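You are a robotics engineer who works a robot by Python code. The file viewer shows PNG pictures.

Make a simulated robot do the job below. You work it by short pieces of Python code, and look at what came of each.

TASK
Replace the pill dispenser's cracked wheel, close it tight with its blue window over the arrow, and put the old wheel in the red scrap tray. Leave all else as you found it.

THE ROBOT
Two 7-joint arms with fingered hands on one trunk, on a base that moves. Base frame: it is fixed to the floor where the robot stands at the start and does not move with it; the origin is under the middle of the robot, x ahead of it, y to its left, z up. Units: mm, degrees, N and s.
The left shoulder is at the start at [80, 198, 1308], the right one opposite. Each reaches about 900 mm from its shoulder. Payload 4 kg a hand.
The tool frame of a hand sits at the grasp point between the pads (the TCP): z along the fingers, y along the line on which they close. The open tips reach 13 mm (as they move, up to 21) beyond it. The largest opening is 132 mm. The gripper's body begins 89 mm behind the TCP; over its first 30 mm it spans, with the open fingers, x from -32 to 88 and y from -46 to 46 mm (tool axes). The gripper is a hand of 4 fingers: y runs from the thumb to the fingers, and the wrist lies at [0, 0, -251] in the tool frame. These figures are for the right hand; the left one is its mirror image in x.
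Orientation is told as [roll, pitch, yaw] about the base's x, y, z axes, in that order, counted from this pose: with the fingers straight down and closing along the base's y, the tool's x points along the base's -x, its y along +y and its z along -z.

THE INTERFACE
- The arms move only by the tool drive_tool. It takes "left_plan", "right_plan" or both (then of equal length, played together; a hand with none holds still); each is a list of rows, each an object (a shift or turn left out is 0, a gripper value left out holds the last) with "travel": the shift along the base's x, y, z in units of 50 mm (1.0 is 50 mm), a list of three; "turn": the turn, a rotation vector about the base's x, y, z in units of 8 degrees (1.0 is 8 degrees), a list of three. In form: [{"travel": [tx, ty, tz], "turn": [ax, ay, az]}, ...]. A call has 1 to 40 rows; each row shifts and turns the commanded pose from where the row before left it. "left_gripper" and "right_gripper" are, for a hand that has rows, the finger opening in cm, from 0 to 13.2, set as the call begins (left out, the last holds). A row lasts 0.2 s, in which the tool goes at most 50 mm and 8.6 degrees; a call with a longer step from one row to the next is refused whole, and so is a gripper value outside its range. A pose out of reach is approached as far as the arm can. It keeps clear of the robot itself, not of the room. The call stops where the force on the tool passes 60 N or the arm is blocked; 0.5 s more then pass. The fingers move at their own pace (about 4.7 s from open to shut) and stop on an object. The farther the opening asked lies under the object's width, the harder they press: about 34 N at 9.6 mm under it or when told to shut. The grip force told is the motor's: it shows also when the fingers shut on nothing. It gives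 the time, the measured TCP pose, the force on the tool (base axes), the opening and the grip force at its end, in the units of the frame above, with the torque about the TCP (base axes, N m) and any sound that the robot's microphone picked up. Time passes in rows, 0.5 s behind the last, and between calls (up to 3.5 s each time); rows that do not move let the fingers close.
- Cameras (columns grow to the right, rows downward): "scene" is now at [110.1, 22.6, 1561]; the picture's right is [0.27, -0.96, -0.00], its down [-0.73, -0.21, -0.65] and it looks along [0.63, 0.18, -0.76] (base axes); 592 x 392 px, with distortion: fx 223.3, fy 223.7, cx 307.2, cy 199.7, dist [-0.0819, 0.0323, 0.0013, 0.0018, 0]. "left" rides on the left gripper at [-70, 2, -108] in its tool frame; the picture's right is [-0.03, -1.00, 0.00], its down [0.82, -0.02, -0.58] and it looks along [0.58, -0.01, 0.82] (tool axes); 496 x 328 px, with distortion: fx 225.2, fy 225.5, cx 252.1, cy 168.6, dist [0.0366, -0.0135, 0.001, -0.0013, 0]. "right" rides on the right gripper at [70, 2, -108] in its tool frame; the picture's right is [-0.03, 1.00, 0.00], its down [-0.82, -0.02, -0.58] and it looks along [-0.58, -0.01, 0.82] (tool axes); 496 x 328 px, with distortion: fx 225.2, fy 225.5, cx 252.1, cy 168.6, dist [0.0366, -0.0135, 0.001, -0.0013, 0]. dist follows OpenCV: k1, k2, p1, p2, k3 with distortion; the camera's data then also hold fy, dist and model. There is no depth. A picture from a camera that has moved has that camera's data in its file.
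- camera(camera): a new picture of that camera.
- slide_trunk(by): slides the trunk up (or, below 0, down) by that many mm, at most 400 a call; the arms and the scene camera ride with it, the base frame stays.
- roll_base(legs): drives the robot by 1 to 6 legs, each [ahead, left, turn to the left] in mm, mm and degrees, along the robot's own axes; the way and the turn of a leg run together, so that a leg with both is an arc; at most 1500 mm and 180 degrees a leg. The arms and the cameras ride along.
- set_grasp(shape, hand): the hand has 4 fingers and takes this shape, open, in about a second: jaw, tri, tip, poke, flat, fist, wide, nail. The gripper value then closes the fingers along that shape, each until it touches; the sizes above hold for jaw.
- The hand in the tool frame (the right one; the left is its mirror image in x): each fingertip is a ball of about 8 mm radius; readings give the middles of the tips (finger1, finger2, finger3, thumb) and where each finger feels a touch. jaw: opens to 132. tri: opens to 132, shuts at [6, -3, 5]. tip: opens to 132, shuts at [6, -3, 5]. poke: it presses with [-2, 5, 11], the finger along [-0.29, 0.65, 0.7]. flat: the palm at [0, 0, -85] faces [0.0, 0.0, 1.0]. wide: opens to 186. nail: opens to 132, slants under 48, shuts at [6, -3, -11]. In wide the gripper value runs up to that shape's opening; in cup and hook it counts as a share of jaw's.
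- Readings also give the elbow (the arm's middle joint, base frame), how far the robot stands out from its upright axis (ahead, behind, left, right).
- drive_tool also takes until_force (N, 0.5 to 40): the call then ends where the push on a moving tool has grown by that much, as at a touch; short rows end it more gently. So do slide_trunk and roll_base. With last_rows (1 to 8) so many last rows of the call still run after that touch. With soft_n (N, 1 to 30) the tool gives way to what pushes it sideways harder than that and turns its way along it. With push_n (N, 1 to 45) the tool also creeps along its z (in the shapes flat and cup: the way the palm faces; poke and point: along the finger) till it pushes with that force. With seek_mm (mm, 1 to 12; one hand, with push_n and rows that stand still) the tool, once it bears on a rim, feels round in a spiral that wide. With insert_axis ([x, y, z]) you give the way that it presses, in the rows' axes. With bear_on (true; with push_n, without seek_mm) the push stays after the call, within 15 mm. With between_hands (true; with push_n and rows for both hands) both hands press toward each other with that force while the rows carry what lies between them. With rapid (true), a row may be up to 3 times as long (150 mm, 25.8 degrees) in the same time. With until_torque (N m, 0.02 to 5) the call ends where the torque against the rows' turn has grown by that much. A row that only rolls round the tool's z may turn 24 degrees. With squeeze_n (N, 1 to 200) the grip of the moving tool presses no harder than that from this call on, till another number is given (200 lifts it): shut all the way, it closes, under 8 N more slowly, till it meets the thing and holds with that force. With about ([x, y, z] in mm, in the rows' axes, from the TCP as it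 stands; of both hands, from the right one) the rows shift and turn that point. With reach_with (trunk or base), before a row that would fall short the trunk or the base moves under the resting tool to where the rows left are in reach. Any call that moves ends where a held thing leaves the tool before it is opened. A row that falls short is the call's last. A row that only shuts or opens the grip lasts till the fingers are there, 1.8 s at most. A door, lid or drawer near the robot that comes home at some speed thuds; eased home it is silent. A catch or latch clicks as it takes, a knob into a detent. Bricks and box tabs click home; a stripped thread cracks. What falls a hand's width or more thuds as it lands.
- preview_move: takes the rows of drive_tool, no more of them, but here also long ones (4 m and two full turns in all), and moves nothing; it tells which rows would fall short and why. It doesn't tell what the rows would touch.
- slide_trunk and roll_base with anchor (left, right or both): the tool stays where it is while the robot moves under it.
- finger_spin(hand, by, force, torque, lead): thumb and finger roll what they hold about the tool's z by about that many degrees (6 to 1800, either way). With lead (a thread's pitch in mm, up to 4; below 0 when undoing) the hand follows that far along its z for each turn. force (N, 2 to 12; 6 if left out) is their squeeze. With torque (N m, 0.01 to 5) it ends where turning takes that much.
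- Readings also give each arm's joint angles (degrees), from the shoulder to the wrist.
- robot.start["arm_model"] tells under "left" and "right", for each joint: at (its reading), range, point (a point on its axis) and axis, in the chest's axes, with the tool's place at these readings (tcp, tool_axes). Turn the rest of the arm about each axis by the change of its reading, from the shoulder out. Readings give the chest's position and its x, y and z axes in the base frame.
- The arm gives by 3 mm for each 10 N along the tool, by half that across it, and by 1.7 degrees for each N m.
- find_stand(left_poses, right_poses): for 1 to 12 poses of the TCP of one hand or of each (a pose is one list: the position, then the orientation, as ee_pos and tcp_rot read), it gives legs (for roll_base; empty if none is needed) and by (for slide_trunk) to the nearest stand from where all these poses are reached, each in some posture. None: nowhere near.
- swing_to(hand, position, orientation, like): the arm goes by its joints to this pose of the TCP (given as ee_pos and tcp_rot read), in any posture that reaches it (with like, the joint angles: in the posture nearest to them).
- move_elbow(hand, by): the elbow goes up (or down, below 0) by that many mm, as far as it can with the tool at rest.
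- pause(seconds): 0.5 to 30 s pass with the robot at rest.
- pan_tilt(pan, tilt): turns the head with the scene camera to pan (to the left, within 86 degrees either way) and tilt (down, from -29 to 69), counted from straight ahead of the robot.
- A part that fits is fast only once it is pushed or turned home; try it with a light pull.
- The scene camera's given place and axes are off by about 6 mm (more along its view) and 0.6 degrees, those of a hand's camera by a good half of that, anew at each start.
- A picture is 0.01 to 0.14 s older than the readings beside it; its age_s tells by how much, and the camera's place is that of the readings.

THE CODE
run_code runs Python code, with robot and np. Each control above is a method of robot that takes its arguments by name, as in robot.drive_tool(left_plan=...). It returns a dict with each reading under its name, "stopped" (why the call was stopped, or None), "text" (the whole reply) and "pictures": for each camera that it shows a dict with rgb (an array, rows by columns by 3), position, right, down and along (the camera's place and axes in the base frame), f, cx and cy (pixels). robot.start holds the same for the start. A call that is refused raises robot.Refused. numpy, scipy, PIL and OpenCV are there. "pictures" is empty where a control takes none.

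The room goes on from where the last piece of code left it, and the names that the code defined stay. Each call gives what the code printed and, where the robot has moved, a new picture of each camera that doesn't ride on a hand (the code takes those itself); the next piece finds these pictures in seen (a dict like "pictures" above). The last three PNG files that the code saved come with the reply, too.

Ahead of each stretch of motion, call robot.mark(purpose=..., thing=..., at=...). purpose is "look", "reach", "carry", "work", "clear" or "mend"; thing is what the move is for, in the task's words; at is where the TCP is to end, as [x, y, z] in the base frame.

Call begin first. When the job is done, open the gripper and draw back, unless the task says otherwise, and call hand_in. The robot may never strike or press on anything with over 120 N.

Request:
begin()

```text
The code runs in /workdir/runs/start0.
clock: 0.0
left_ee_pos: [397.2, 228.8, 932.4]
left_tcp_rot: [-0.1, 0.0, 0.0]
left_force: [0.8, 0.5, 0.3]
left_wrist_torque: [0.01, -0.02, -0.01]
left_width: 131.7
left_gripper_force: 0.0
left_shape: jaw
left_fingertips: [[-17.5, 73.1, 5.9], [18.0, 74.1, 4.6], [17.5, -73.5, 4.7], [-18.1, -74.3, 5.2]]
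left_joint angles: [5.8, -48.2, 94.4, 65.3, 58.0, -145.3, 142.2]
left_elbow: [100.7, 200.6, 1103.0]
right_ee_pos: [377.2, -94.2, 962.0]
right_tcp_rot: [0.0, 0.0, 0.0]
right_force: [-0.4, -0.3, 1.0]
right_wrist_torque: [-0.04, 0.01, 0.02]
right_width: 131.7
right_gripper_force: 0.1
right_shape: jaw
right_fingertips: [[18.0, 73.8, 4.3], [-17.3, 73.4, 5.0], [-18.4, -73.6, 5.0], [17.3, -74.6, 5.4]]
right_joint angles: [-19.2, -45.6, 92.4, 71.3, 105.9, 163.9, 35.1]
right_elbow: [108.9, -190.4, 1100.5]
trunk travel left (down, up): [-717.0, 123.0]
robot x, y, heading: [-2.6, 1.1, 0.0]
stands out: [492.0, 275.0, 313.0, 307.0]
chest position: [1.9, 0.4, 1307.7]
chest axes: [[1.0, 0.0, -0.0011], [0.0, 1.0, -0.0002], [0.0011, 0.0002, 1.0]]
head pan, tilt: [15.8, 49.3]
at 0 s; pictures: scene
```

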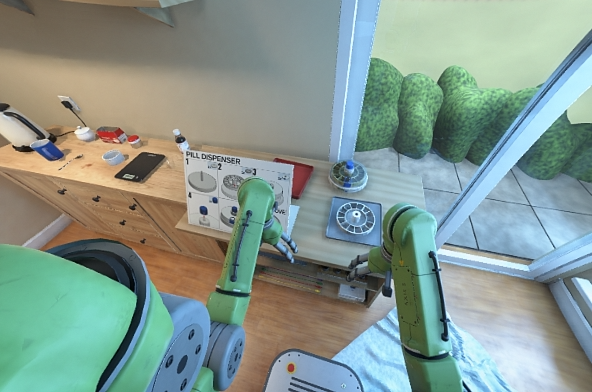

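```python
from PIL import Image
import cv2, json
def save(p,name,scale=3,crop=None):
    im=Image.fromarray(p['rgb'].astype(np.uint8))
    if crop: im=im.crop(crop)
    im=im.resize((int(im.width*scale),int(im.height*scale)),Image.LANCZOS)
    im.save(name)
print(robot.start.keys())
ps=robot.camera(camera='scene')
pl=robot.camera(camera='left')
pr=robot.camera(camera='right')
print(ps['text'])
S0=ps['pictures']['scene'];L0=pl['pictures']['left'];R0=pr['pictures']['right']
for p in (S0,L0,R0): print({k:v for k,v in p.items() if k!='rgb'})
save(S0,'s.png',5,(160,130,440,300)); save(L0,'l.png',2.5); save(R0,'r.png',2.5)
print(robot.start['arm_model'])
```

```text
dict_keys(['stopped', 'text', 'clock', 'left_ee_pos', 'left_tcp_rot', 'left_force', 'left_wrist_torque', 'left_width', 'left_gripper_force', 'left_shape', 'left_fingertips', 'left_joint angles', 'left_elbow', 'right_ee_pos', 'right_tcp_rot', 'right_force', 'right_wrist_torque', 'right_width', 'right_gripper_force', 'right_shape', 'right_fingertips', 'right_joint angles', 'right_elbow', 'trunk travel left (down, up)', 'robot x, y, heading', 'stands out', 'chest position', 'chest axes', 'head pan, tilt', 'pictures', 'arm_model'])
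taken
{'position': array([ 110.1,   22.6, 1561. ]), 'right': array([ 2.723e-01, -9.622e-01, -1.000e-04]), 'down': array([-0.7304, -0.2066, -0.6511]), 'along': array([ 0.6264,  0.1774, -0.759 ]), 'f': 223.3, 'cx': 307.2, 'cy': 199.7, 'fy': 223.7, 'dist': array([-0.0819,  0.0323,  0.0013,  0.0018,  0.    ]), 'model': 'radial', 'age_s': 0.039}
{'position': array([ 467.2,  232.5, 1039.5]), 'right': array([ 2.620e-02, -9.997e-01, -1.000e-04]), 'down': array([-0.8152, -0.0214,  0.5789]), 'along': array([-0.5788, -0.0152, -0.8154]), 'f': 225.2, 'cx': 252.1, 'cy': 168.6, 'fy': 225.5, 'dist': array([ 0.0366, -0.0135,  0.001 , -0.0013,  0.    ]), 'model': 'radial', 'age_s': 0.026}
{'position': array([ 305.7,  -92.4, 1067.9]), 'right': array([0.0257, 0.9997, 0.0018]), 'down': array([ 0.816 , -0.0221,  0.5775]), 'along': array([ 0.5775, -0.0134, -0.8164]), 'f': 225.2, 'cx': 252.1, 'cy': 168.6, 'fy': 225.5, 'dist': array([ 0.0366, -0.0135,  0.001 , -0.0013,  0.    ]), 'model': 'radial', 'age_s': 0.021}
{'left': {'at': [5.78, -48.23, 94.45, 65.31, 57.97, -145.29, 142.19], 'range': [[-107.0, 107.0], [-66.0, 124.0], [-26.0, 95.0], [2.0, 147.0], [-164.0, 164.0], [-164.0, 164.0], [-172.0, 172.0]], 'point': [[78.5, 197.2, 100.3], [78.6, 197.2, 0.3], [-45.9, 184.6, -111.7], [99.6, 199.4, -201.8], [203.1, 209.9, -199.4], [395.1, 229.3, -123.1], [395.2, 229.4, -193.1]], 'axis': [[-0.0011, -0.0002, 1.0], [0.1008, -0.9949, -0.0001], [0.1008, -0.9949, -0.0001], [0.1008, -0.9949, -0.0001], [-0.9252, -0.0937, -0.3678], [-0.6851, -0.531, 0.4987], [-0.0016, -0.0008, 1.0]], 'slides': [False, False, False, False, False, False, False], 'tcp': [395.5, 229.5, -374.4], 'tool_axes': [[-1.0, 0.0003, -0.0016], [0.0003, 1.0, 0.0008], [0.0016, 0.0008, -1.0]]}, 'right': {'at': [-19.2, -45.6, 92.43, 71.26, 105.85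, 163.87, 35.05], 'range': [[-107.0, 107.0], [-66.0, 124.0], [-26.0, 95.0], [2.0, 147.0], [-164.0, 164.0], [-164.0, 164.0], [-172.0, 172.0]], 'point': [[78.5, -197.8, 100.2], [78.6, -197.8, 0.2], [-34.6, -237.2, -117.5], [104.5, -188.8, -205.9], [201.8, -154.9, -191.6], [374.6, -94.8, -93.7], [374.7, -94.7, -163.7]], 'axis': [[0.0011, 0.0002, -1.0], [0.3288, -0.9444, 0.0002], [0.3288, -0.9444, 0.0002], [0.3288, -0.9444, 0.0002], [0.8326, 0.29, 0.4718], [0.7099, 0.4976, -0.4985], [0.0017, 0.001, -1.0]], 'slides': [False, False, False, False, False, False, False], 'tcp': [375.0, -94.5, -345.1], 'tool_axes': [[-1.0, 0.0003, -0.0017], [0.0003, 1.0, 0.001], [0.0017, 0.001, -1.0]]}}
at 0 s; pictures: s.png, l.png, r.png
```

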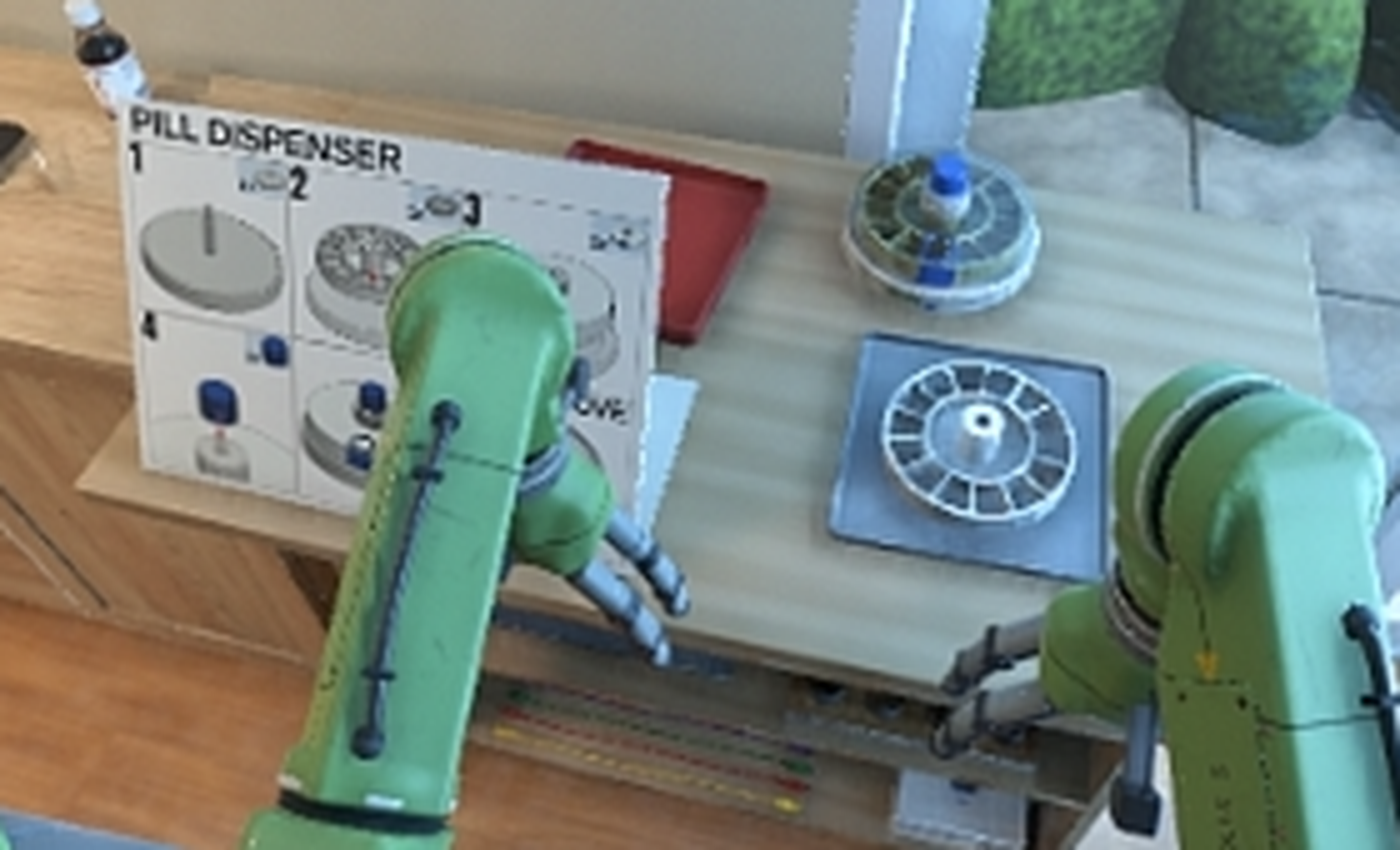

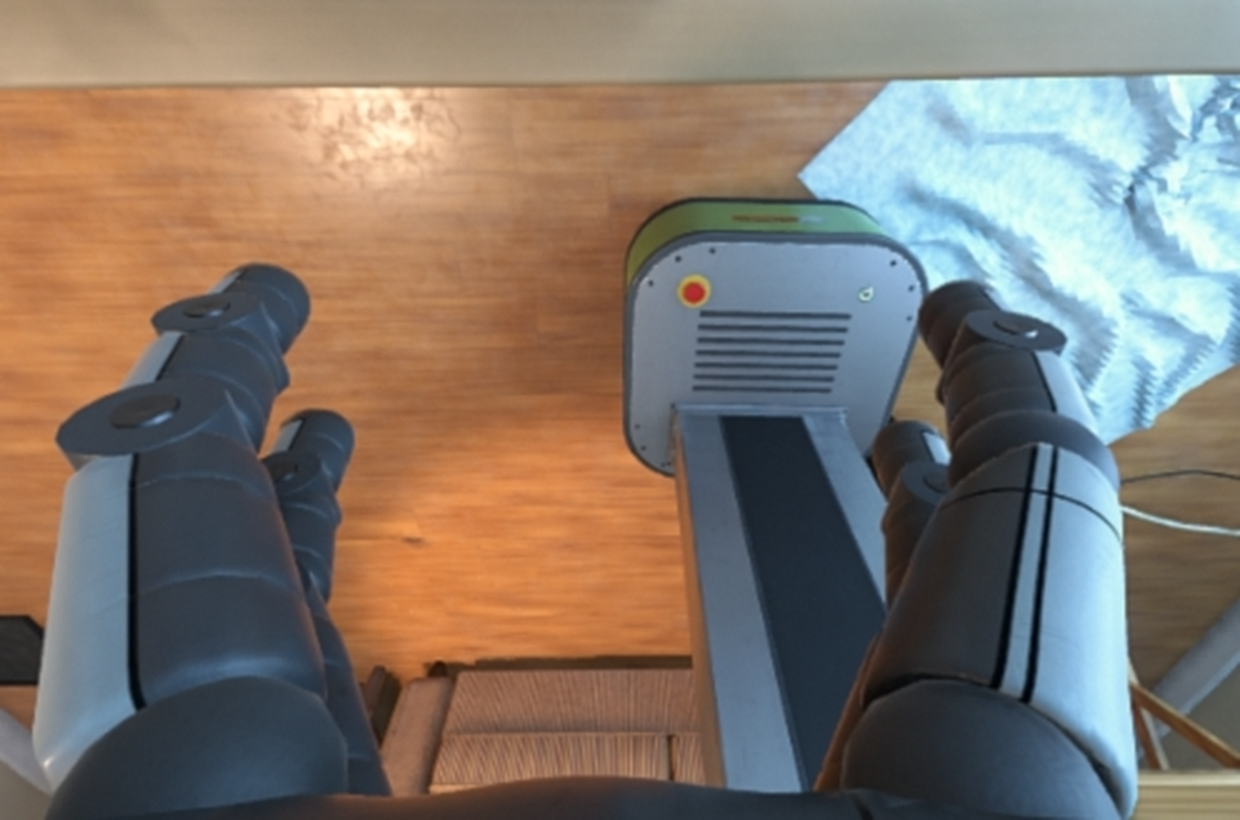

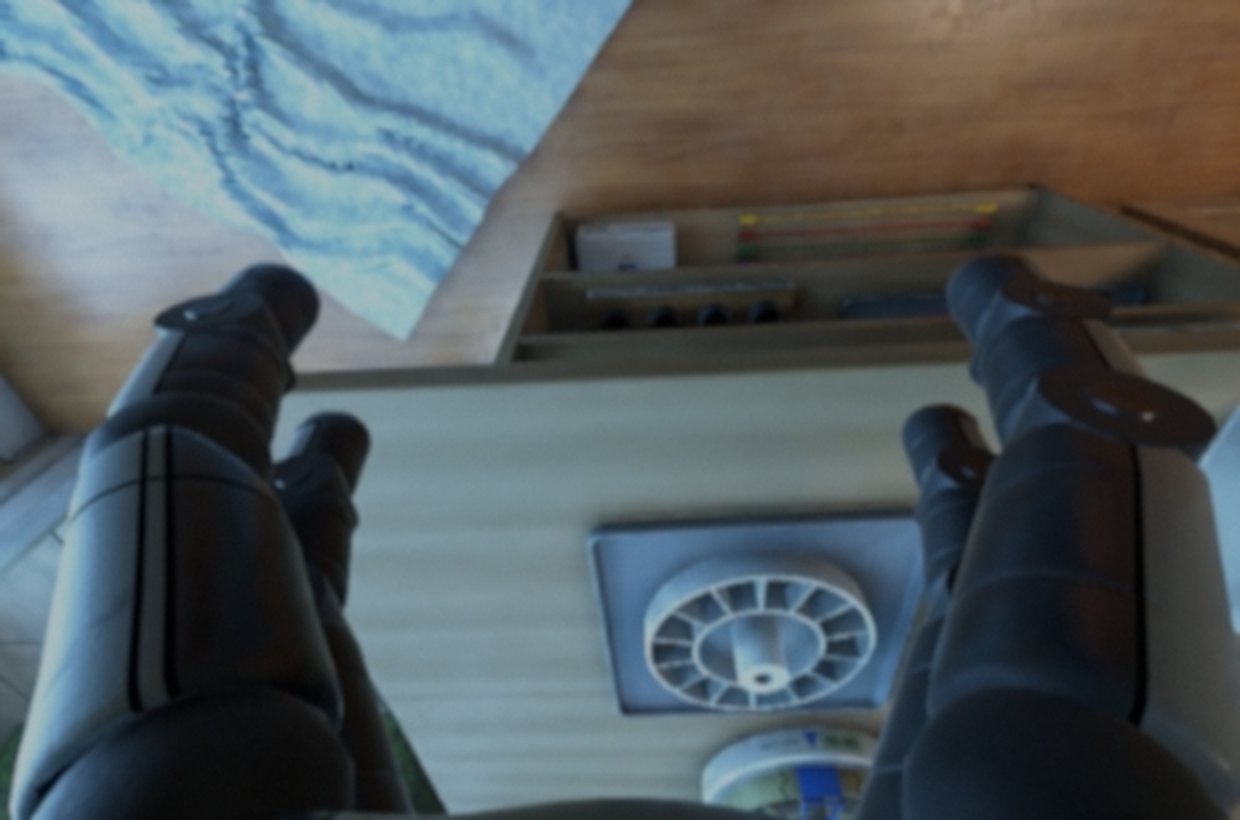

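```python
def ray(p,u,v):
    K=np.array([[p['f'],0,p['cx']],[0,p['fy'],p['cy']],[0,0,1]])
    n=cv2.undistortPointsIter(np.array([[[u,v]]],float),K,np.array(p['dist'],float),None,None,(3,100,1e-9))[0,0]
    d=n[0]*np.array(p['right'])+n[1]*np.array(p['down'])+np.array(p['along'])
    return np.array(p['position'],float),d/np.linalg.norm(d)
def onz(p,u,v,z):
    o,d=ray(p,u,v); return o+d*(z-o[2])/d[2]
def proj(p,X):
    X=np.atleast_2d(np.array(X,float))-np.array(p['position'])
    c=np.stack([X@np.array(p['right']),X@np.array(p['down']),X@np.array(p['along'])],1)
    K=np.array([[p['f'],0,p['cx']],[0,p['fy'],p['cy']],[0,0,1]])
    return cv2.projectPoints(c,np.zeros(3),np.zeros(3),K,np.array(p['dist'],float))[0][:,0]
def tri(obs):
    A=np.zeros((3,3));b=np.zeros(3);rs=[]
    for p,u,v in obs:
        o,d=ray(p,u,v);M=np.eye(3)-np.outer(d,d);A+=M;b+=M@o;rs.append((o,M))
    X=np.linalg.solve(A,b)
    return X,[np.linalg.norm(M@(X-o)) for o,M in rs]
def avg(cam,n=8):
    P=[robot.camera(camera=cam)['pictures'][cam] for i in range(n)]
    q=dict(P[0]); q['rgb']=np.mean([p['rgb'].astype(float) for p in P],0); return q
def save(p,name,scale=3,crop=None,gain=1.0,gamma=1.0,grid=0):
    a=np.clip(((p['rgb']/255.0*gain).clip(0,1))**gamma*255,0,255).astype(np.uint8)
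    im=Image.fromarray(a)
    if crop is None: crop=(0,0,im.width,im.height)
    im=im.crop(crop)
    im=im.resize((int(im.width*scale),int(im.height*scale)),Image.BICUBIC)
    if grid:
        from PIL import ImageDraw
        d=ImageDraw.Draw(im)
        for u in range((crop[0]//grid+1)*grid,crop[2],grid):
            x=(u+0.5-crop[0])*scale; d.line([(x,0),(x,8)],fill=(255,255,0)); d.text((x+2,8),str(u),fill=(255,255,0))
        for v in range((crop[1]//grid+1)*grid,crop[3],grid):
            y=(v+0.5-crop[1])*scale; d.line([(0,y),(8,y)],fill=(255,255,0)); d.text((10,y-4),str(v),fill=(255,255,0))
    im.save(name)
S0=avg('scene');R0=avg('right')
save(S0,'s.png',12,(310,150,400,255),grid=10); save(S0,'s2.png',10,(175,145,305,245),grid=10); save(R0,'r.png',8,(225,195,385,328),gain=1.6,grid=10)
```

```text
at 0 s; pictures: s.png, s2.png, r.png
```

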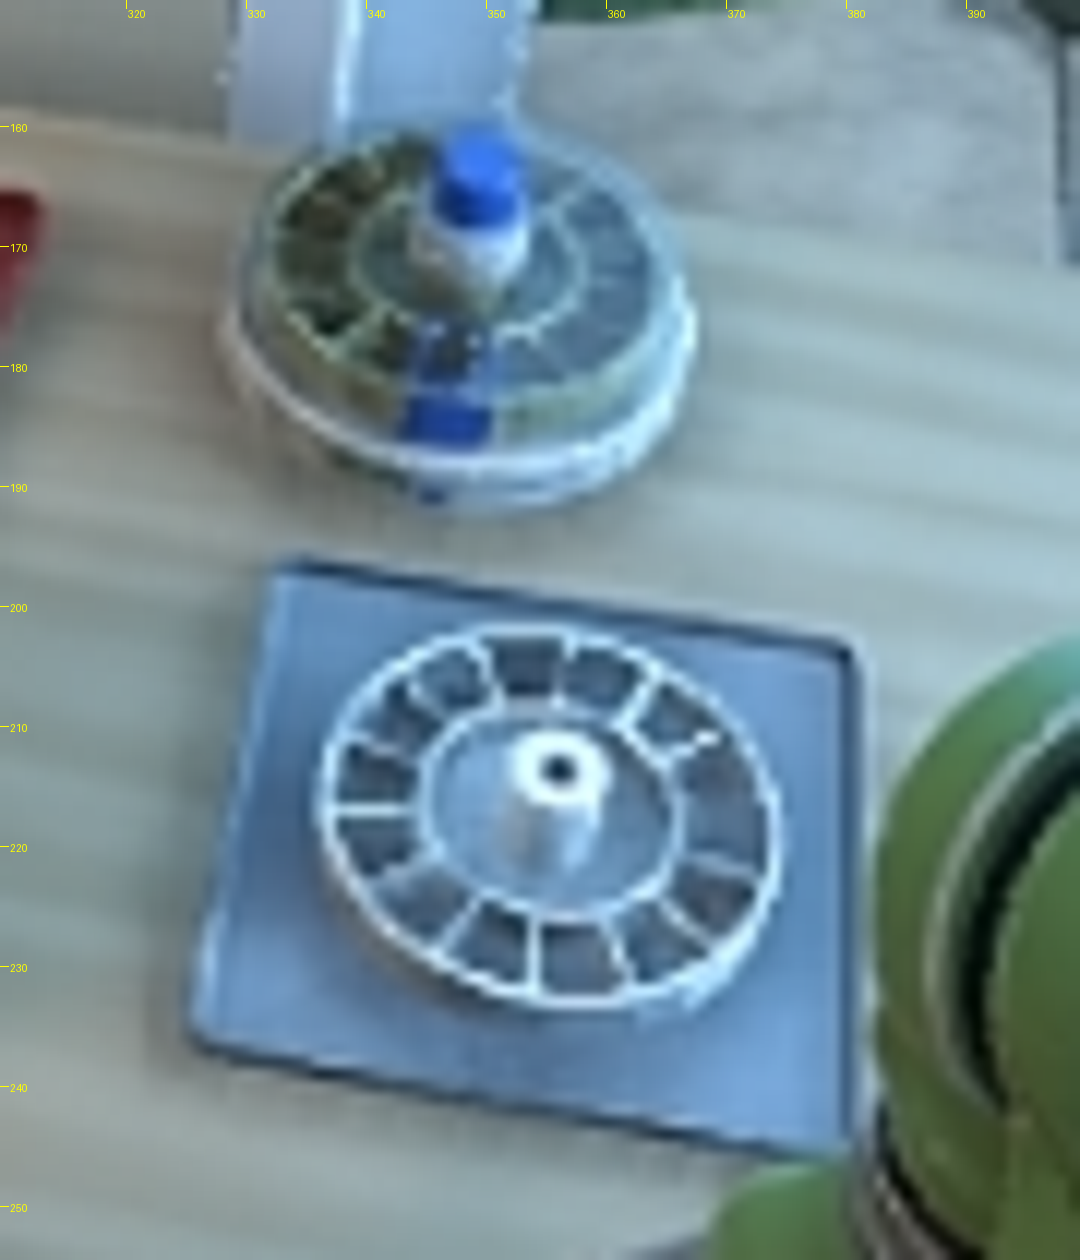

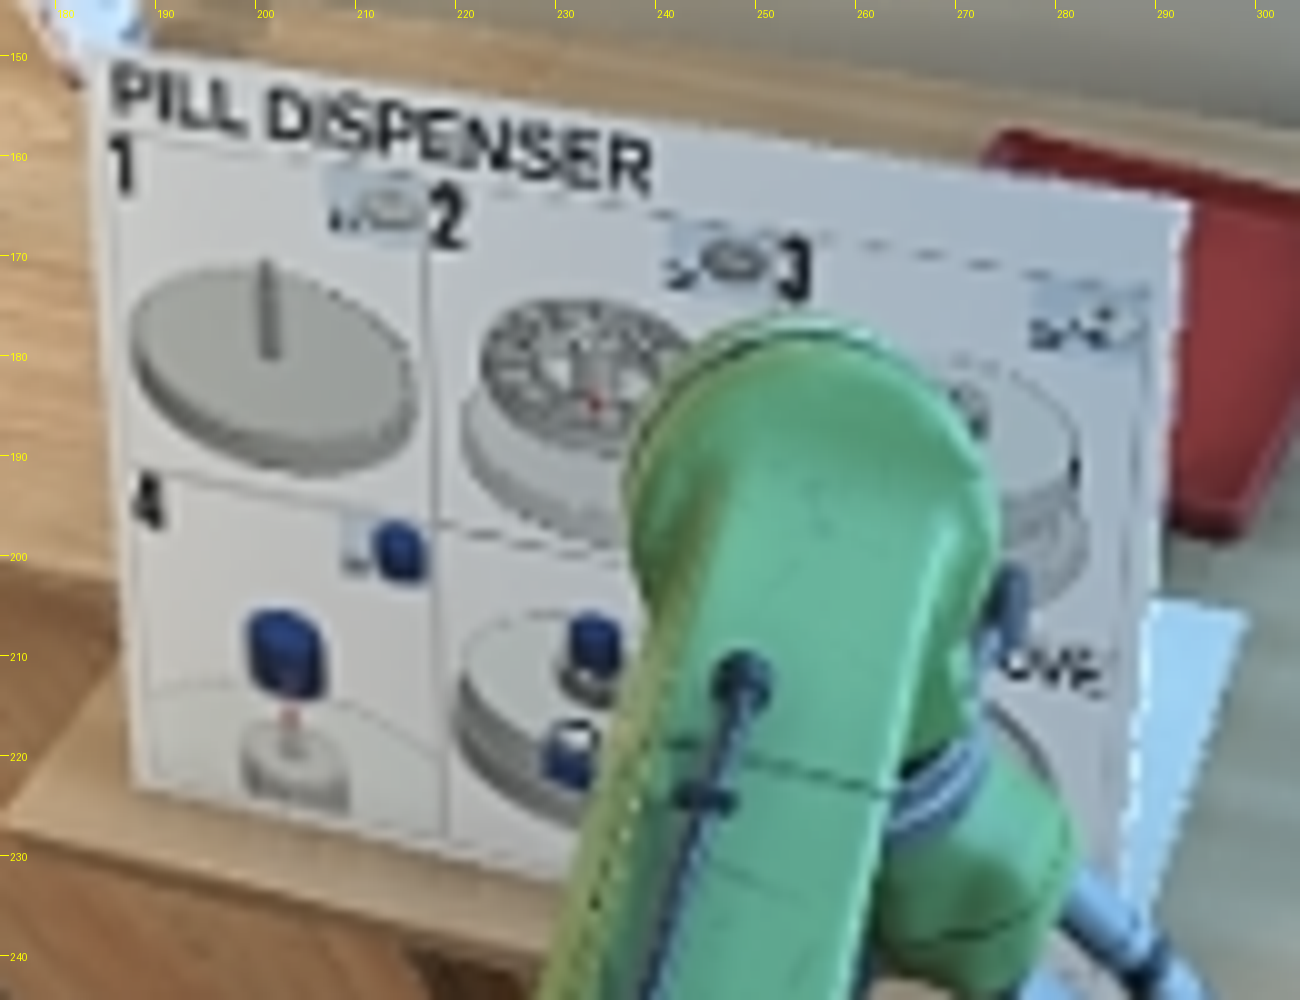

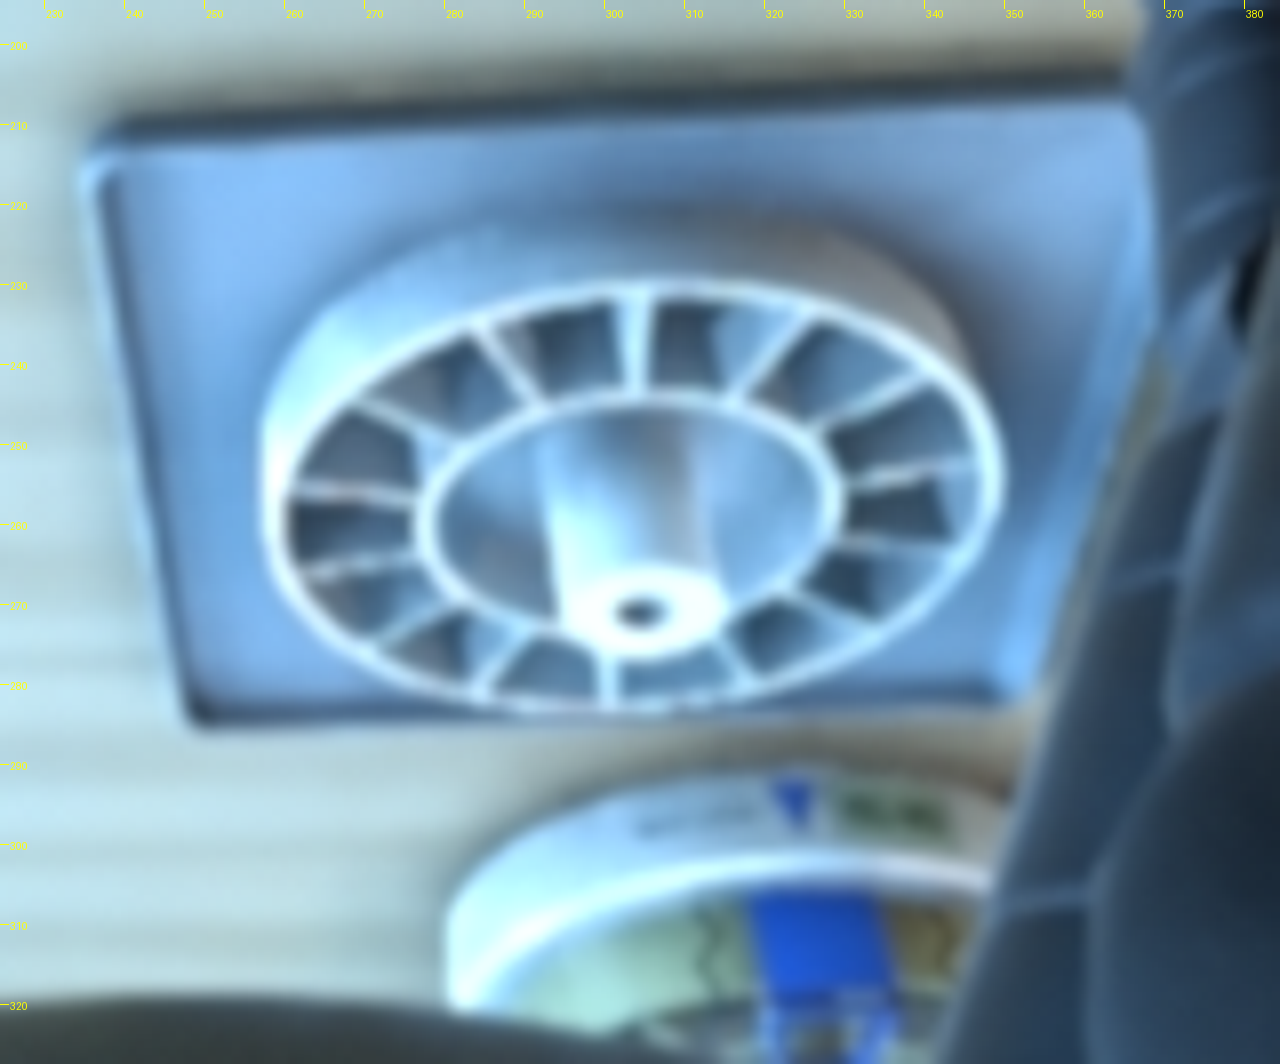

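```python
np.set_printoptions(precision=1,suppress=True)
print('hub',tri([(S0,356.1,213.6),(R0,304.4,271.0)]))
print('tray near right',tri([(S0,380.5,246),(R0,235.5,213.5)]))
print('tray far right',tri([(S0,381,203),(R0,248,286)]))
print('tray near left',tri([(S0,325.5,235.5),(R0,367,207.5)]))
print('arrow',tri([(S0,345.3,190.5),(R0,323.7,294.5)]))
print('window',tri([(S0,346.6,184.5),(R0,327,312)]))
for z in (760,780,800):
    print(z,[onz(S0,u,v,z) for u,v in [(275,157.5),(313,165.5),(298,198),(175,226),(299,205.5),(421,176),(202,145)]])
```

```text
hub (array([673.4, -15.6, 854.9]), [np.float64(3.59549252821382), np.float64(3.5954925282139314)])
tray near right (array([ 587.5, -130.5,  801.4]), [np.float64(3.523507130433266), np.float64(3.5235071304333196)])
tray far right (array([ 795.2, -116.1,  814.3]), [np.float64(2.9837548726173493), np.float64(2.9837548726173346)])
tray near left (array([567.5,  80.4, 813.8]), [np.float64(2.6363338714000384), np.float64(2.6363338714000073)])
arrow (array([814.6,  46.7, 824.9]), [np.float64(3.04061078839023), np.float64(3.0406107883902895)])
window (array([822.9,  46.4, 855.3]), [np.float64(3.2543150877170683), np.float64(3.25431508771708)])
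760 [array([1024.7,  471.7,  760. ]), array([1015.8,  246.2,  760. ]), array([769.5, 254.8, 760. ]), array([466.1, 730.1, 760. ]), array([726.9, 236.7, 760. ]), array([1095.3, -325.9,  760. ]), array([1022. ,  956.1,  760. ])]
780 [array([1001.8,  460.5,  780. ]), array([993.2, 240.7, 780. ]), array([753., 249., 780.]), array([457.2, 712.5, 780. ]), array([711.5, 231.4, 780. ]), array([1070.7, -317.2,  780. ]), array([999.3, 932.8, 780. ])]
800 [array([979. , 449.2, 800. ]), array([970.6, 235.1, 800. ]), array([736.6, 243.2, 800. ]), array([448.3, 694.8, 800. ]), array([696.1, 226. , 800. ]), array([1046.1, -308.5,  800. ]), array([976.5, 909.5, 800. ])]
at 0 s; pictures: none, as the robot has not moved
```

```python
print('base front floor',onz(L0,304,80,30), 'top',[onz(L0,304,95,z) for z in (200,250,300)])
print('base left',onz(L0,250,130,250),onz(L0,370,115,250))
print('shelf',tri([(S0,367.5,307.5),(R0,223,86)]), onz(R0,223,86,0), onz(R0,413,74,0),onz(S0,367.5,307.5,0))
print('table edge',onz(R0,120,156,805),onz(R0,380,145,805),onz(L0,100,34,785),onz(S0,300,258,805),onz(S0,340,266,805))
print('sheet bl',onz(S0,187.7,223,805))
print('knob top',[onz(S0,349.6,163,z) for z in (880,900,920)])
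AM=robot.start['arm_model']
from scipy.spatial.transform import Rotation as Rot
def fk(hand,q):
    m=AM[hand]; P=[np.array(p,float) for p in m['point']]; A=[np.array(a,float) for a in m['axis']]
    t=np.array(m['tcp'],float); T=np.array(m['tool_axes'],float)
    for i in range(7):
        R=Rot.from_rotvec(A[i]/np.linalg.norm(A[i])*np.radians(q[i]-m['at'][i])).as_matrix()
        for j in range(i+1,7):
            P[j]=P[i]+R@(P[j]-P[i]);A[j]=R@A[j]
        t=P[i]+R@(t-P[i]);T=(R@T.T).T
    return P,t,T
best=0
for q3 in range(-26,96,2):
    for q4 in range(2,60,2):
        P,t,T=fk('right',[0,0,q3,q4,0,0,0]); d=np.linalg.norm(P[5]-P[1])
        if d>best: best=d;bq=(q3,q4)
print(best,bq)
print(robot.find_stand(right_poses=[[890,40,900,0,0,0],[890,40,990,0,0,0],[675,-15,845,0,0,0]])['text'])
print(robot.find_stand(right_poses=[[890,40,900,0,0,0],[890,40,990,0,0,0],[675,-15,845,0,0,0]],left_poses=[[890,40,860,0,0,-150],[855,345,850,0,0,-150]])['text'])
print(robot.find_stand(right_poses=[[890,40,900,0,0,0],[890,40,990,0,0,0],[675,-15,845,0,0,0],[855,345,850,0,0,30]])['text'])
save(S0,'s.png',2.5)
```

```text
base front floor [221.    3.6  30. ] top [array([209.8,  33.5, 200. ]), array([225.2,  45.4, 250. ]), array([240.5,  57.2, 300. ])]
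base left [ 87.7 230.5 250. ] [ 158.  -206.6  250. ]
shelf (array([ 500.8, -189.8,  335.8]), [np.float64(2.894441158527205), np.float64(2.8944411585270204)]) [ 593.2 -231.4    0. ] [567.1 616.6   0. ] [ 605.3 -250.6    0. ]
table edge [ 465.8 -275.3  805. ] [458.   73.4 805. ] [441.  377.5 785. ] [456.8 148.4 805. ] [465.9   1.6 805. ]
sheet bl [474.6 646.7 805. ]
knob top [array([944.9,  51.9, 880. ]), array([920.4,  51. , 900. ]), array([895.9,  50.1, 920. ])]
646.946753507746 (-12, 18)
legs: [[225.0, 150.0, 0.0], [0.0, 0.0, 30.0]]
by: 0.0
legs: None
by: None
legs: [[225.0, 300.0, 0.0], [0.0, 0.0, 30.0]]
by: -100.0
at 0 s; pictures: scene, s.png
```

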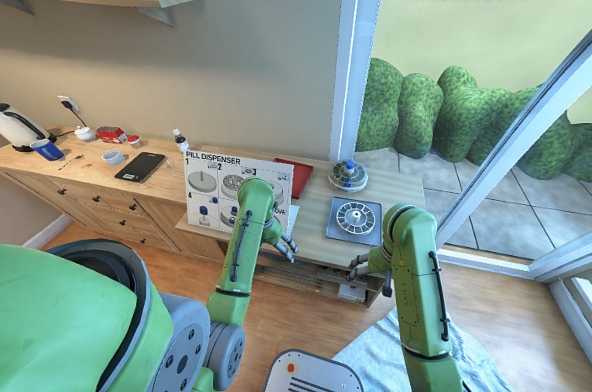

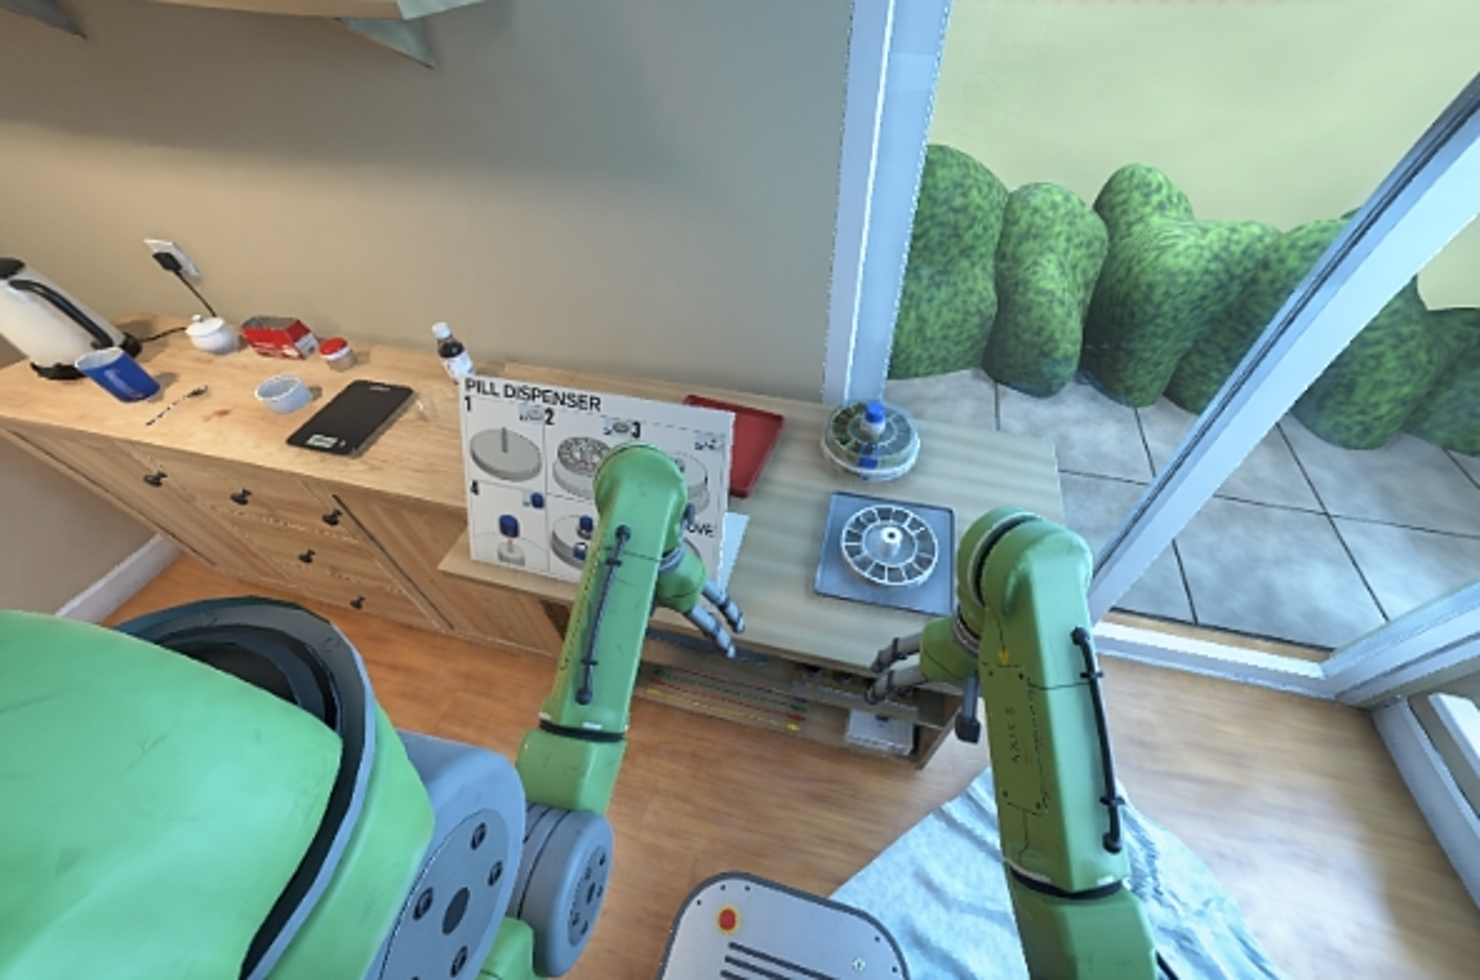

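```python
print('yellow r',tri([(S0,320,291),(R0,297,87)]),'yellow l',tri([(S0,259.5,276.5),(R0,397,83)]))
print('box',tri([(S0,364,301),(R0,231,90)]),tri([(S0,338.5,297),(R0,269,89)]))
from scipy.optimize import least_squares
def planar(hand,h,v,q3):
    def f(x):
        P,t,T=fk(hand,[0,x[0],q3,x[1],0,0,0]); d=P[5]-P[1]; return [d[0]-h,d[2]-v]
    r=least_squares(f,[0,50],bounds=([-66,2],[124,147]))
    P,t,T=fk(hand,[0,r.x[0],q3,r.x[1],0,0,0])
    return r.x,r.cost,[(p-P[1])[[0,2]] for p in P[1:6]]
for sh in ([370,248,1308],[370,248,1390],[370,248,1430]):
    w=np.array([875,345,1105.]);d=w-sh;h=np.hypot(d[0],d[1])
    for q3 in (-10,10,25,40,55):
        x,c,P=planar('left',h,d[2],q3)
        if c<1:
            P=np.array(P); hh=(665-sh[0])/d[0]*h
            print(sh,q3,x,'z at sheet',round(np.interp(hh,P[:,0],P[:,1])+sh[2]))
R00=np.diag([-1.,1,-1])
def Rm(rpy): return Rot.from_euler('xyz',rpy,degrees=True).as_matrix()@R00
def rpy(R): return Rot.from_matrix(R@R00).as_euler('xyz',degrees=True)
def Rleft(a,t):
    a=np.radians(a);t=np.radians(t)
    z=np.array([np.sin(t)*np.cos(a),np.sin(t)*np.sin(a),-np.cos(t)]);x=np.array([np.cos(t)*np.cos(a),np.cos(t)*np.sin(a),np.sin(t)])
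    return np.stack([x,np.cross(z,x),z],1)
def rows_from(ps,Rs):
    return [{'travel':((np.array(ps[i+1])-ps[i])/50).tolist(),'turn':(np.degrees(Rot.from_matrix(Rs[i+1]@Rs[i].T).as_rotvec())/8).tolist()} for i in range(len(ps)-1)]
st=robot.start
p0=np.array(st['left_ee_pos']);n=20
ps=[p0+(np.array([410,170,1010])-p0)*i/n for i in range(n+1)]
Rs=[Rleft(180-135*i/n,25*(i/n)**2) for i in range(n+1)]
r=robot.preview_move(left_plan=rows_from(ps,Rs));print(r)
```

```text
yellow r (array([548.7,  68.8, 222.6]), [np.float64(4.867466640602886), np.float64(4.867466640603131)]) yellow l (array([565.2, 477.7, 134. ]), [np.float64(0.907409740986914), np.float64(0.907409740986958)])
box (array([ 473.9, -147.6,  486.7]), [np.float64(1.9432364255448602), np.float64(1.9432364255447843)]) (array([532.1, -38.8, 275.9]), [np.float64(0.7592010987856725), np.float64(0.7592010987856125)])
[370, 248, 1308] -10 [37.8 80.5] z at sheet 1041
[370, 248, 1308] 10 [28.2 68.7] z at sheet 1045
[370, 248, 1308] 25 [21.8 57.6] z at sheet 1054
[370, 248, 1308] 40 [16.5 44.1] z at sheet 1069
[370, 248, 1308] 55 [13.  26.9] z at sheet 1089
[370, 248, 1390] -10 [36.5 67.2] z at sheet 1093
[370, 248, 1390] 10 [27.4 54.8] z at sheet 1099
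[370, 248, 1390] 25 [21.8 42.3] z at sheet 1111
[370, 248, 1390] 40 [18.2 25.7] z at sheet 1131
[370, 248, 1430] -10 [37.7 57.6] z at sheet 1125
[370, 248, 1430] 10 [28.9 44.5] z at sheet 1132
[370, 248, 1430] 25 [24.4 30.2] z at sheet 1148
[370, 248, 1430] 40 [24.6  6.5] z at sheet 1186
{'stopped': None, 'text': 'left hand would fall short: row 8, 9, 11 (row 8: joint 3, 6 at its end (1 is at the shoulder); short by 3.0 mm and 3.0 degrees; another posture of the arm reaches the last pose; with reach_with the robot looks for a place from which the rows are in reach)\nleft fingertips at the last pose, as now bent (base frame): [[451.0, 109.0, 998.0], [474.0, 132.0, 1014.0], [369.0, 237.0, 1014.0], [346.0, 214.0, 998.0]]', 'left hand would fall short': 'row 8, 9, 11 (row 8: joint 3, 6 at its end (1 is at the shoulder); short by 3.0 mm and 3.0 degrees; another posture of the arm reaches the last pose; with reach_with the robot looks for a place from which the rows are in reach)', 'left fingertips at the last pose, as now bent (base frame)': [[451.0, 109.0, 998.0], [474.0, 132.0, 1014.0], [369.0, 237.0, 1014.0], [346.0, 214.0, 998.0]], 'pictures': {}}
at 0 s; pictures: scene
```

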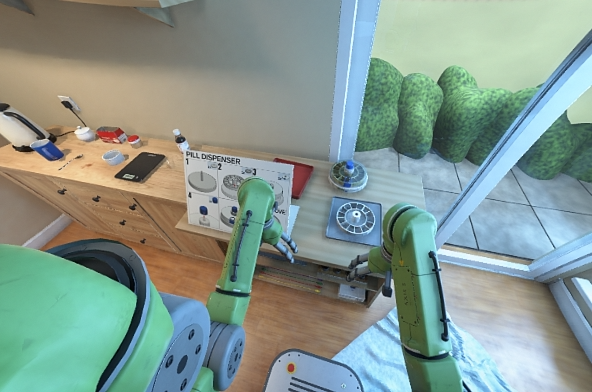

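```python
ST=dict(robot.start)
def upd(r,show=True,hands=('left','right')):
    for k,v in r.items():
        if k not in ('pictures',): ST[k]=v
    if show:
        keep=[l for l in r['text'].split('\n') if not any(l.startswith(h+'_') for h in ('left','right') if h not in hands) and not l.startswith(('chest axes','stands out','head pan'))]
        print('\n'.join(keep)); print('--')
    return r
def pose(h): return np.array(ST[h+'_ee_pos'],float),Rm(ST[h+'_tcp_rot'])
from scipy.spatial.transform import Slerp
from scipy.interpolate import PchipInterpolator
def path(h,wps,v=35,w=6.5,n=None,start=None):
    # smooth path through waypoints (pos,R); eased ends
    p0,Rr0=start if start else pose(h)
    P=[p0]+[np.array(a[0],float) for a in wps]; Rs=[Rr0]
    for a in wps: Rs.append(Rs[-1] if a[1] is None else a[1])
    c=[0]
    for i in range(len(P)-1):
        c.append(c[-1]+max(np.linalg.norm(P[i+1]-P[i])/v,np.degrees(Rot.from_matrix(Rs[i+1]@Rs[i].T).magnitude())/w,1e-3))
    c=np.array(c)
    if n is None: n=int(np.ceil(c[-1]+1.5))
    sp=np.ones(n)
    if n>=5: sp[0]=sp[-1]=0.4; sp[1]=sp[-2]=0.8
    elif n>=3: sp[0]=sp[-1]=0.6
    s=np.r_[0,np.cumsum(sp)];s=np.clip(s/s[-1]*c[-1],0,c[-1])
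    pp=PchipInterpolator(c,np.array(P))(s); RR=Slerp(c,Rot.from_matrix(np.array(Rs)))(s).as_matrix()
    return rows_from(pp,RR)
A=[([425,200,945],Rleft(115,5)),([450,160,965],Rleft(52,25))]
rowsA=path('left',A,w=7.5);print(len(rowsA))
print(robot.preview_move(left_plan=rowsA)['text'])
rowsB=path('left',[([470,85,990],Rleft(0,0))],start=(np.array(A[-1][0],float),A[-1][1]))
print(len(rowsB),robot.preview_move(left_plan=rowsA+rowsB)['text'])
print(onz(S0,335,360,200),onz(S0,300,350,200))
```

```text
19
every row is in reach
left fingertips at the last pose, as now bent (base frame): [[499.0, 104.0, 953.0], [519.0, 130.0, 968.0], [403.0, 221.0, 968.0], [382.0, 195.0, 953.0]]
11 every row is in reach
left fingertips at the last pose, as now bent (base frame): [[451.0, 12.0, 986.0], [487.0, 12.0, 986.0], [487.0, 160.0, 985.0], [451.0, 160.0, 985.0]]
[241.9 -85.5 200. ] [235.6  98.3 200. ]
at 0 s; pictures: scene
```

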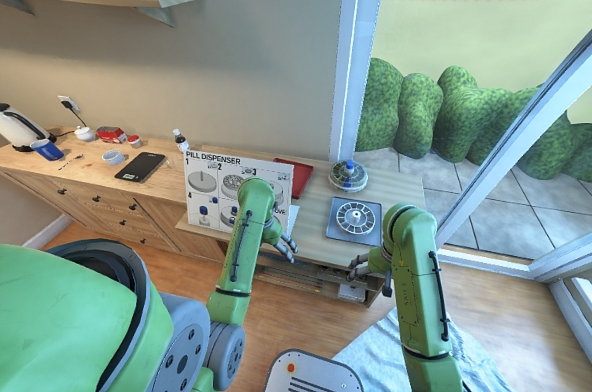

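```python
robot.mark(purpose='look',thing="pill dispenser's instruction sheet",at=[450,160,965])
r=upd(robot.drive_tool(left_plan=rowsA),hands=('left',))
L1=avg('left',4);save(L1,'l.png',3)
S1=avg('scene',4);save(S1,'s2.png',8,(175,140,325,255),grid=10)
```

```text
clock: 4.8
left_ee_pos: [450.3, 161.4, 964.0]
left_tcp_rot: [0.2, 24.7, -128.0]
left_force: [-1.2, 0.4, -0.3]
left_wrist_torque: [-0.02, -0.01, -0.01]
left_width: 131.7
left_gripper_force: 0.1
left_shape: jaw
left_fingertips: [[-17.5, 73.1, 5.9], [18.0, 74.1, 4.6], [17.5, -73.5, 4.7], [-18.1, -74.3, 5.2]]
left_joint angles: [-21.4, -35.0, 77.7, 77.6, 31.1, -143.4, 28.9]
left_elbow: [122.8, 179.2, 1071.7]
left joints allow a turn about the tool's z of: [210.0, -150.0]
trunk travel left (down, up): [-717.0, 123.0]
robot x, y, heading: [-2.6, 1.1, 0.0]
chest position: [2.1, 0.1, 1307.2]
--
at 5 s; pictures: scene, l.png, s2.png
```

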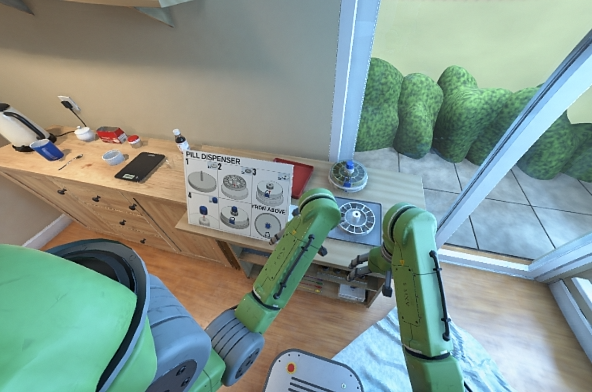

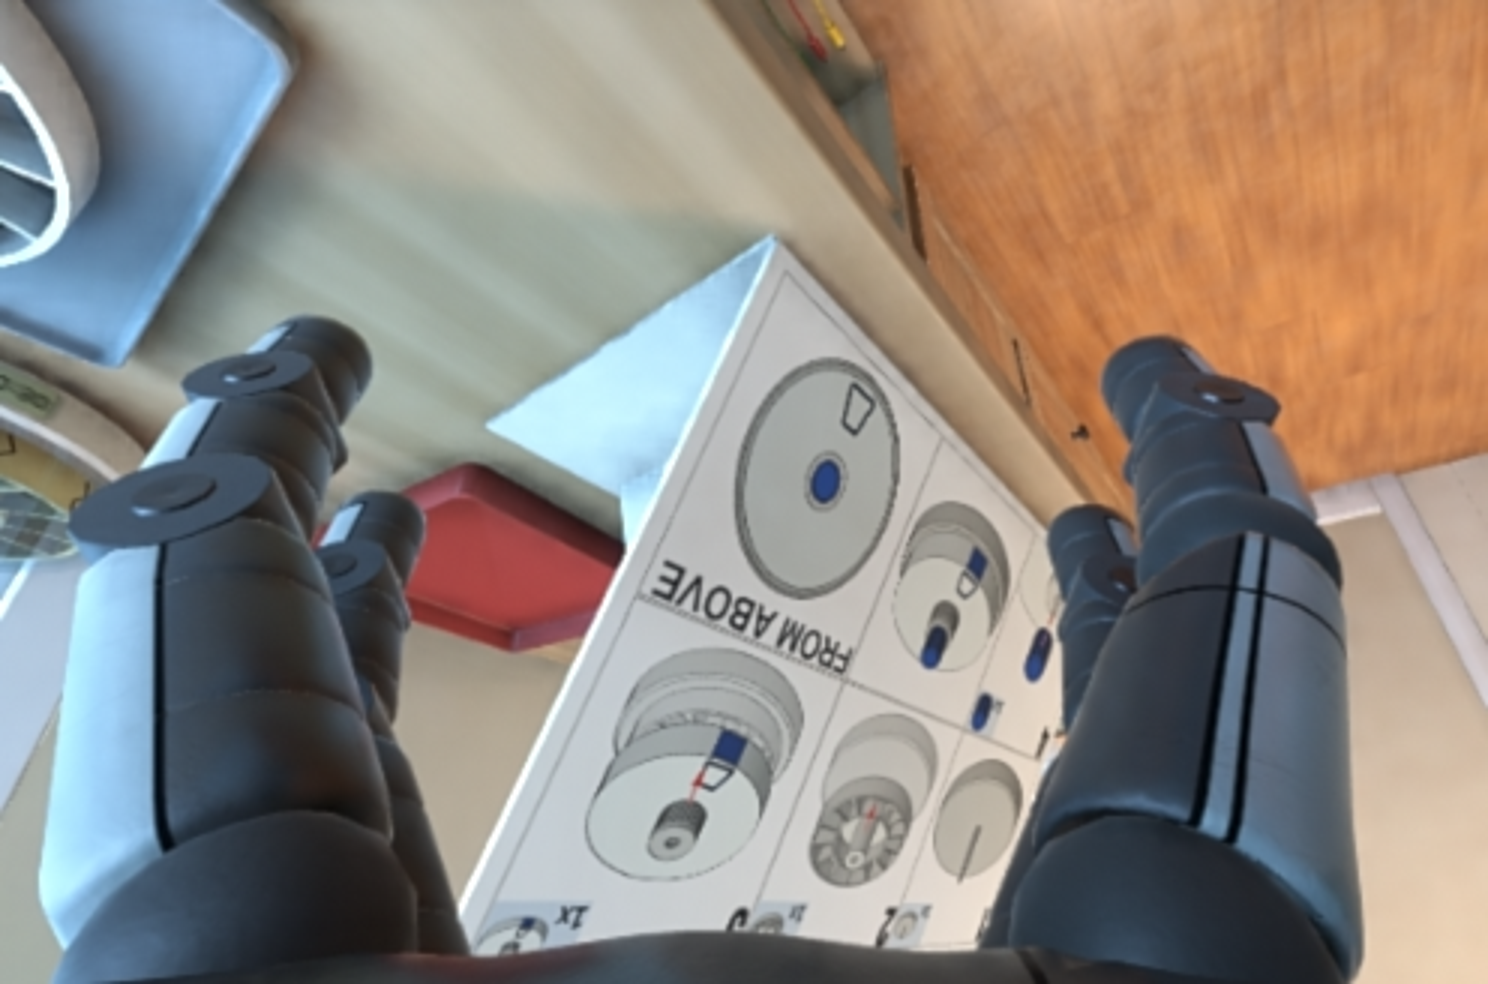

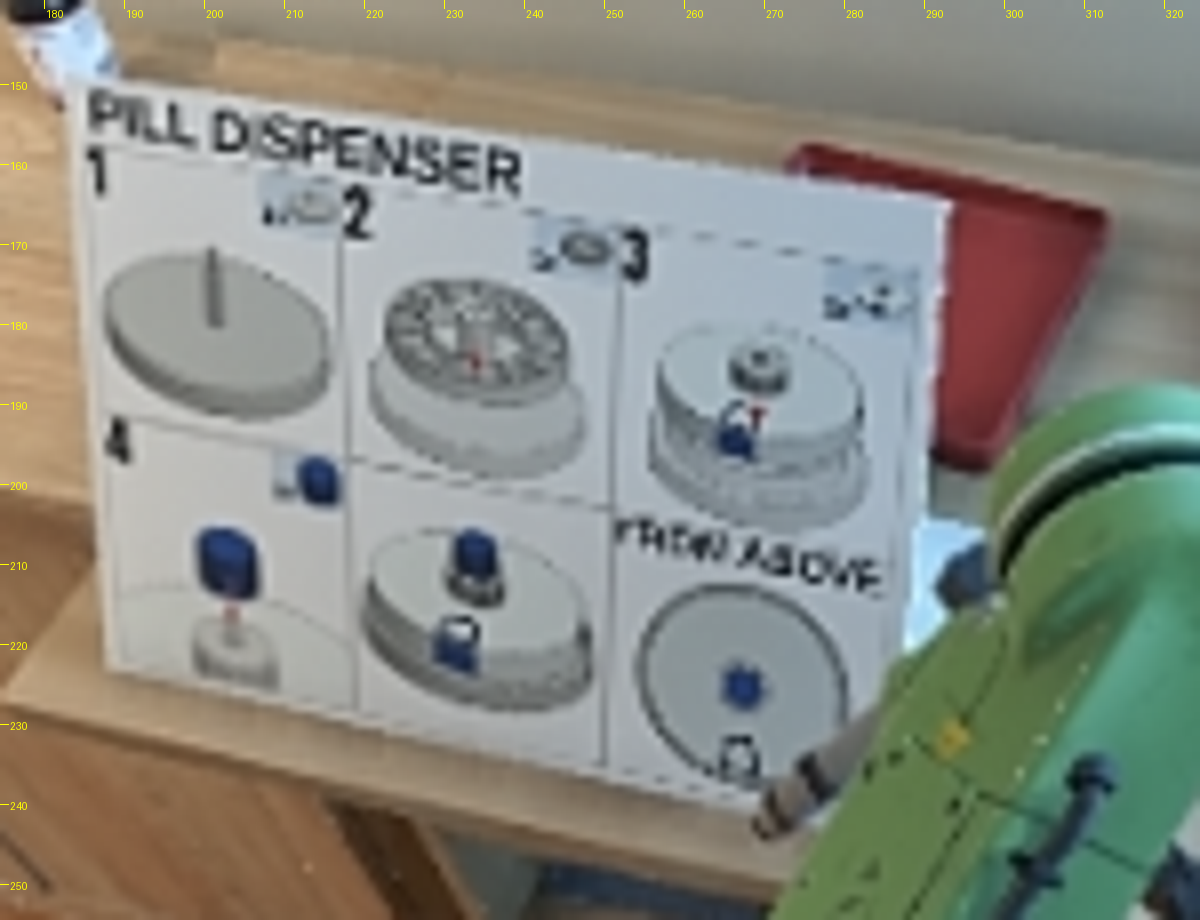

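```python
def px(x,y,s=3,o=(0,0)): return (x/s-0.5+o[0],y/s-0.5+o[1])
print('foot far right',tri([(S0,299,205.7),(L1,*px(487,426))]))
print('blue near left',tri([(S0,325.5,235.8),(R0,367,207.5),(L1,*px(297,62))]))
print('blue far left',tri([(S0,332.7,196),(L1,*px(117,368))]))
print('red far right',tri([(S0,313,165.5),(L1,*px(510,652))]))
print('red near right',tri([(S0,298.5,197.5),(L1,*px(468,475))]))
for z in (800,810): print('sheet br',onz(L1,*px(772,233),z),onz(L1,*px(487,426),z))
# top right corner: scene ray meets plane of sheet edge in L1
o,d1=ray(L1,*px(772,233));o,d2=ray(L1,*px(458,915));nn=np.cross(d1,d2)
so,sd=ray(S0,293.3,164.5);print('top right',so+sd*((o-so)@nn)/(sd@nn))
save(L1,'l.png',8,(225,110,375,310))
```

```text
foot far right (array([683.4, 223.1, 813.7]), [np.float64(1.478456817012893), np.float64(1.478456817012919)])
blue near left (array([567.1,  80.6, 813.5]), [np.float64(2.5068442061149656), np.float64(2.0380269284486334), np.float64(0.7757276800491609)])
blue far left (array([772.3,  92.8, 821. ]), [np.float64(0.10795398410495602), np.float64(0.10795398410495131)])
red far right (array([719.2, 223.6, 958.9]), [np.float64(63.49033684277691), np.float64(63.49033684277706)])
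red near right (array([717.3, 236.1, 825.8]), [np.float64(1.9949738710511886), np.float64(1.9949738710511125)])
sheet br [491.7 223.5 800. ] [700.7 233.4 800. ]
sheet br [487.1 217.1 810. ] [687.1 226.6 810. ]
top right [ 631.4  216.9 1089. ]
at 5 s; pictures: l.png
```

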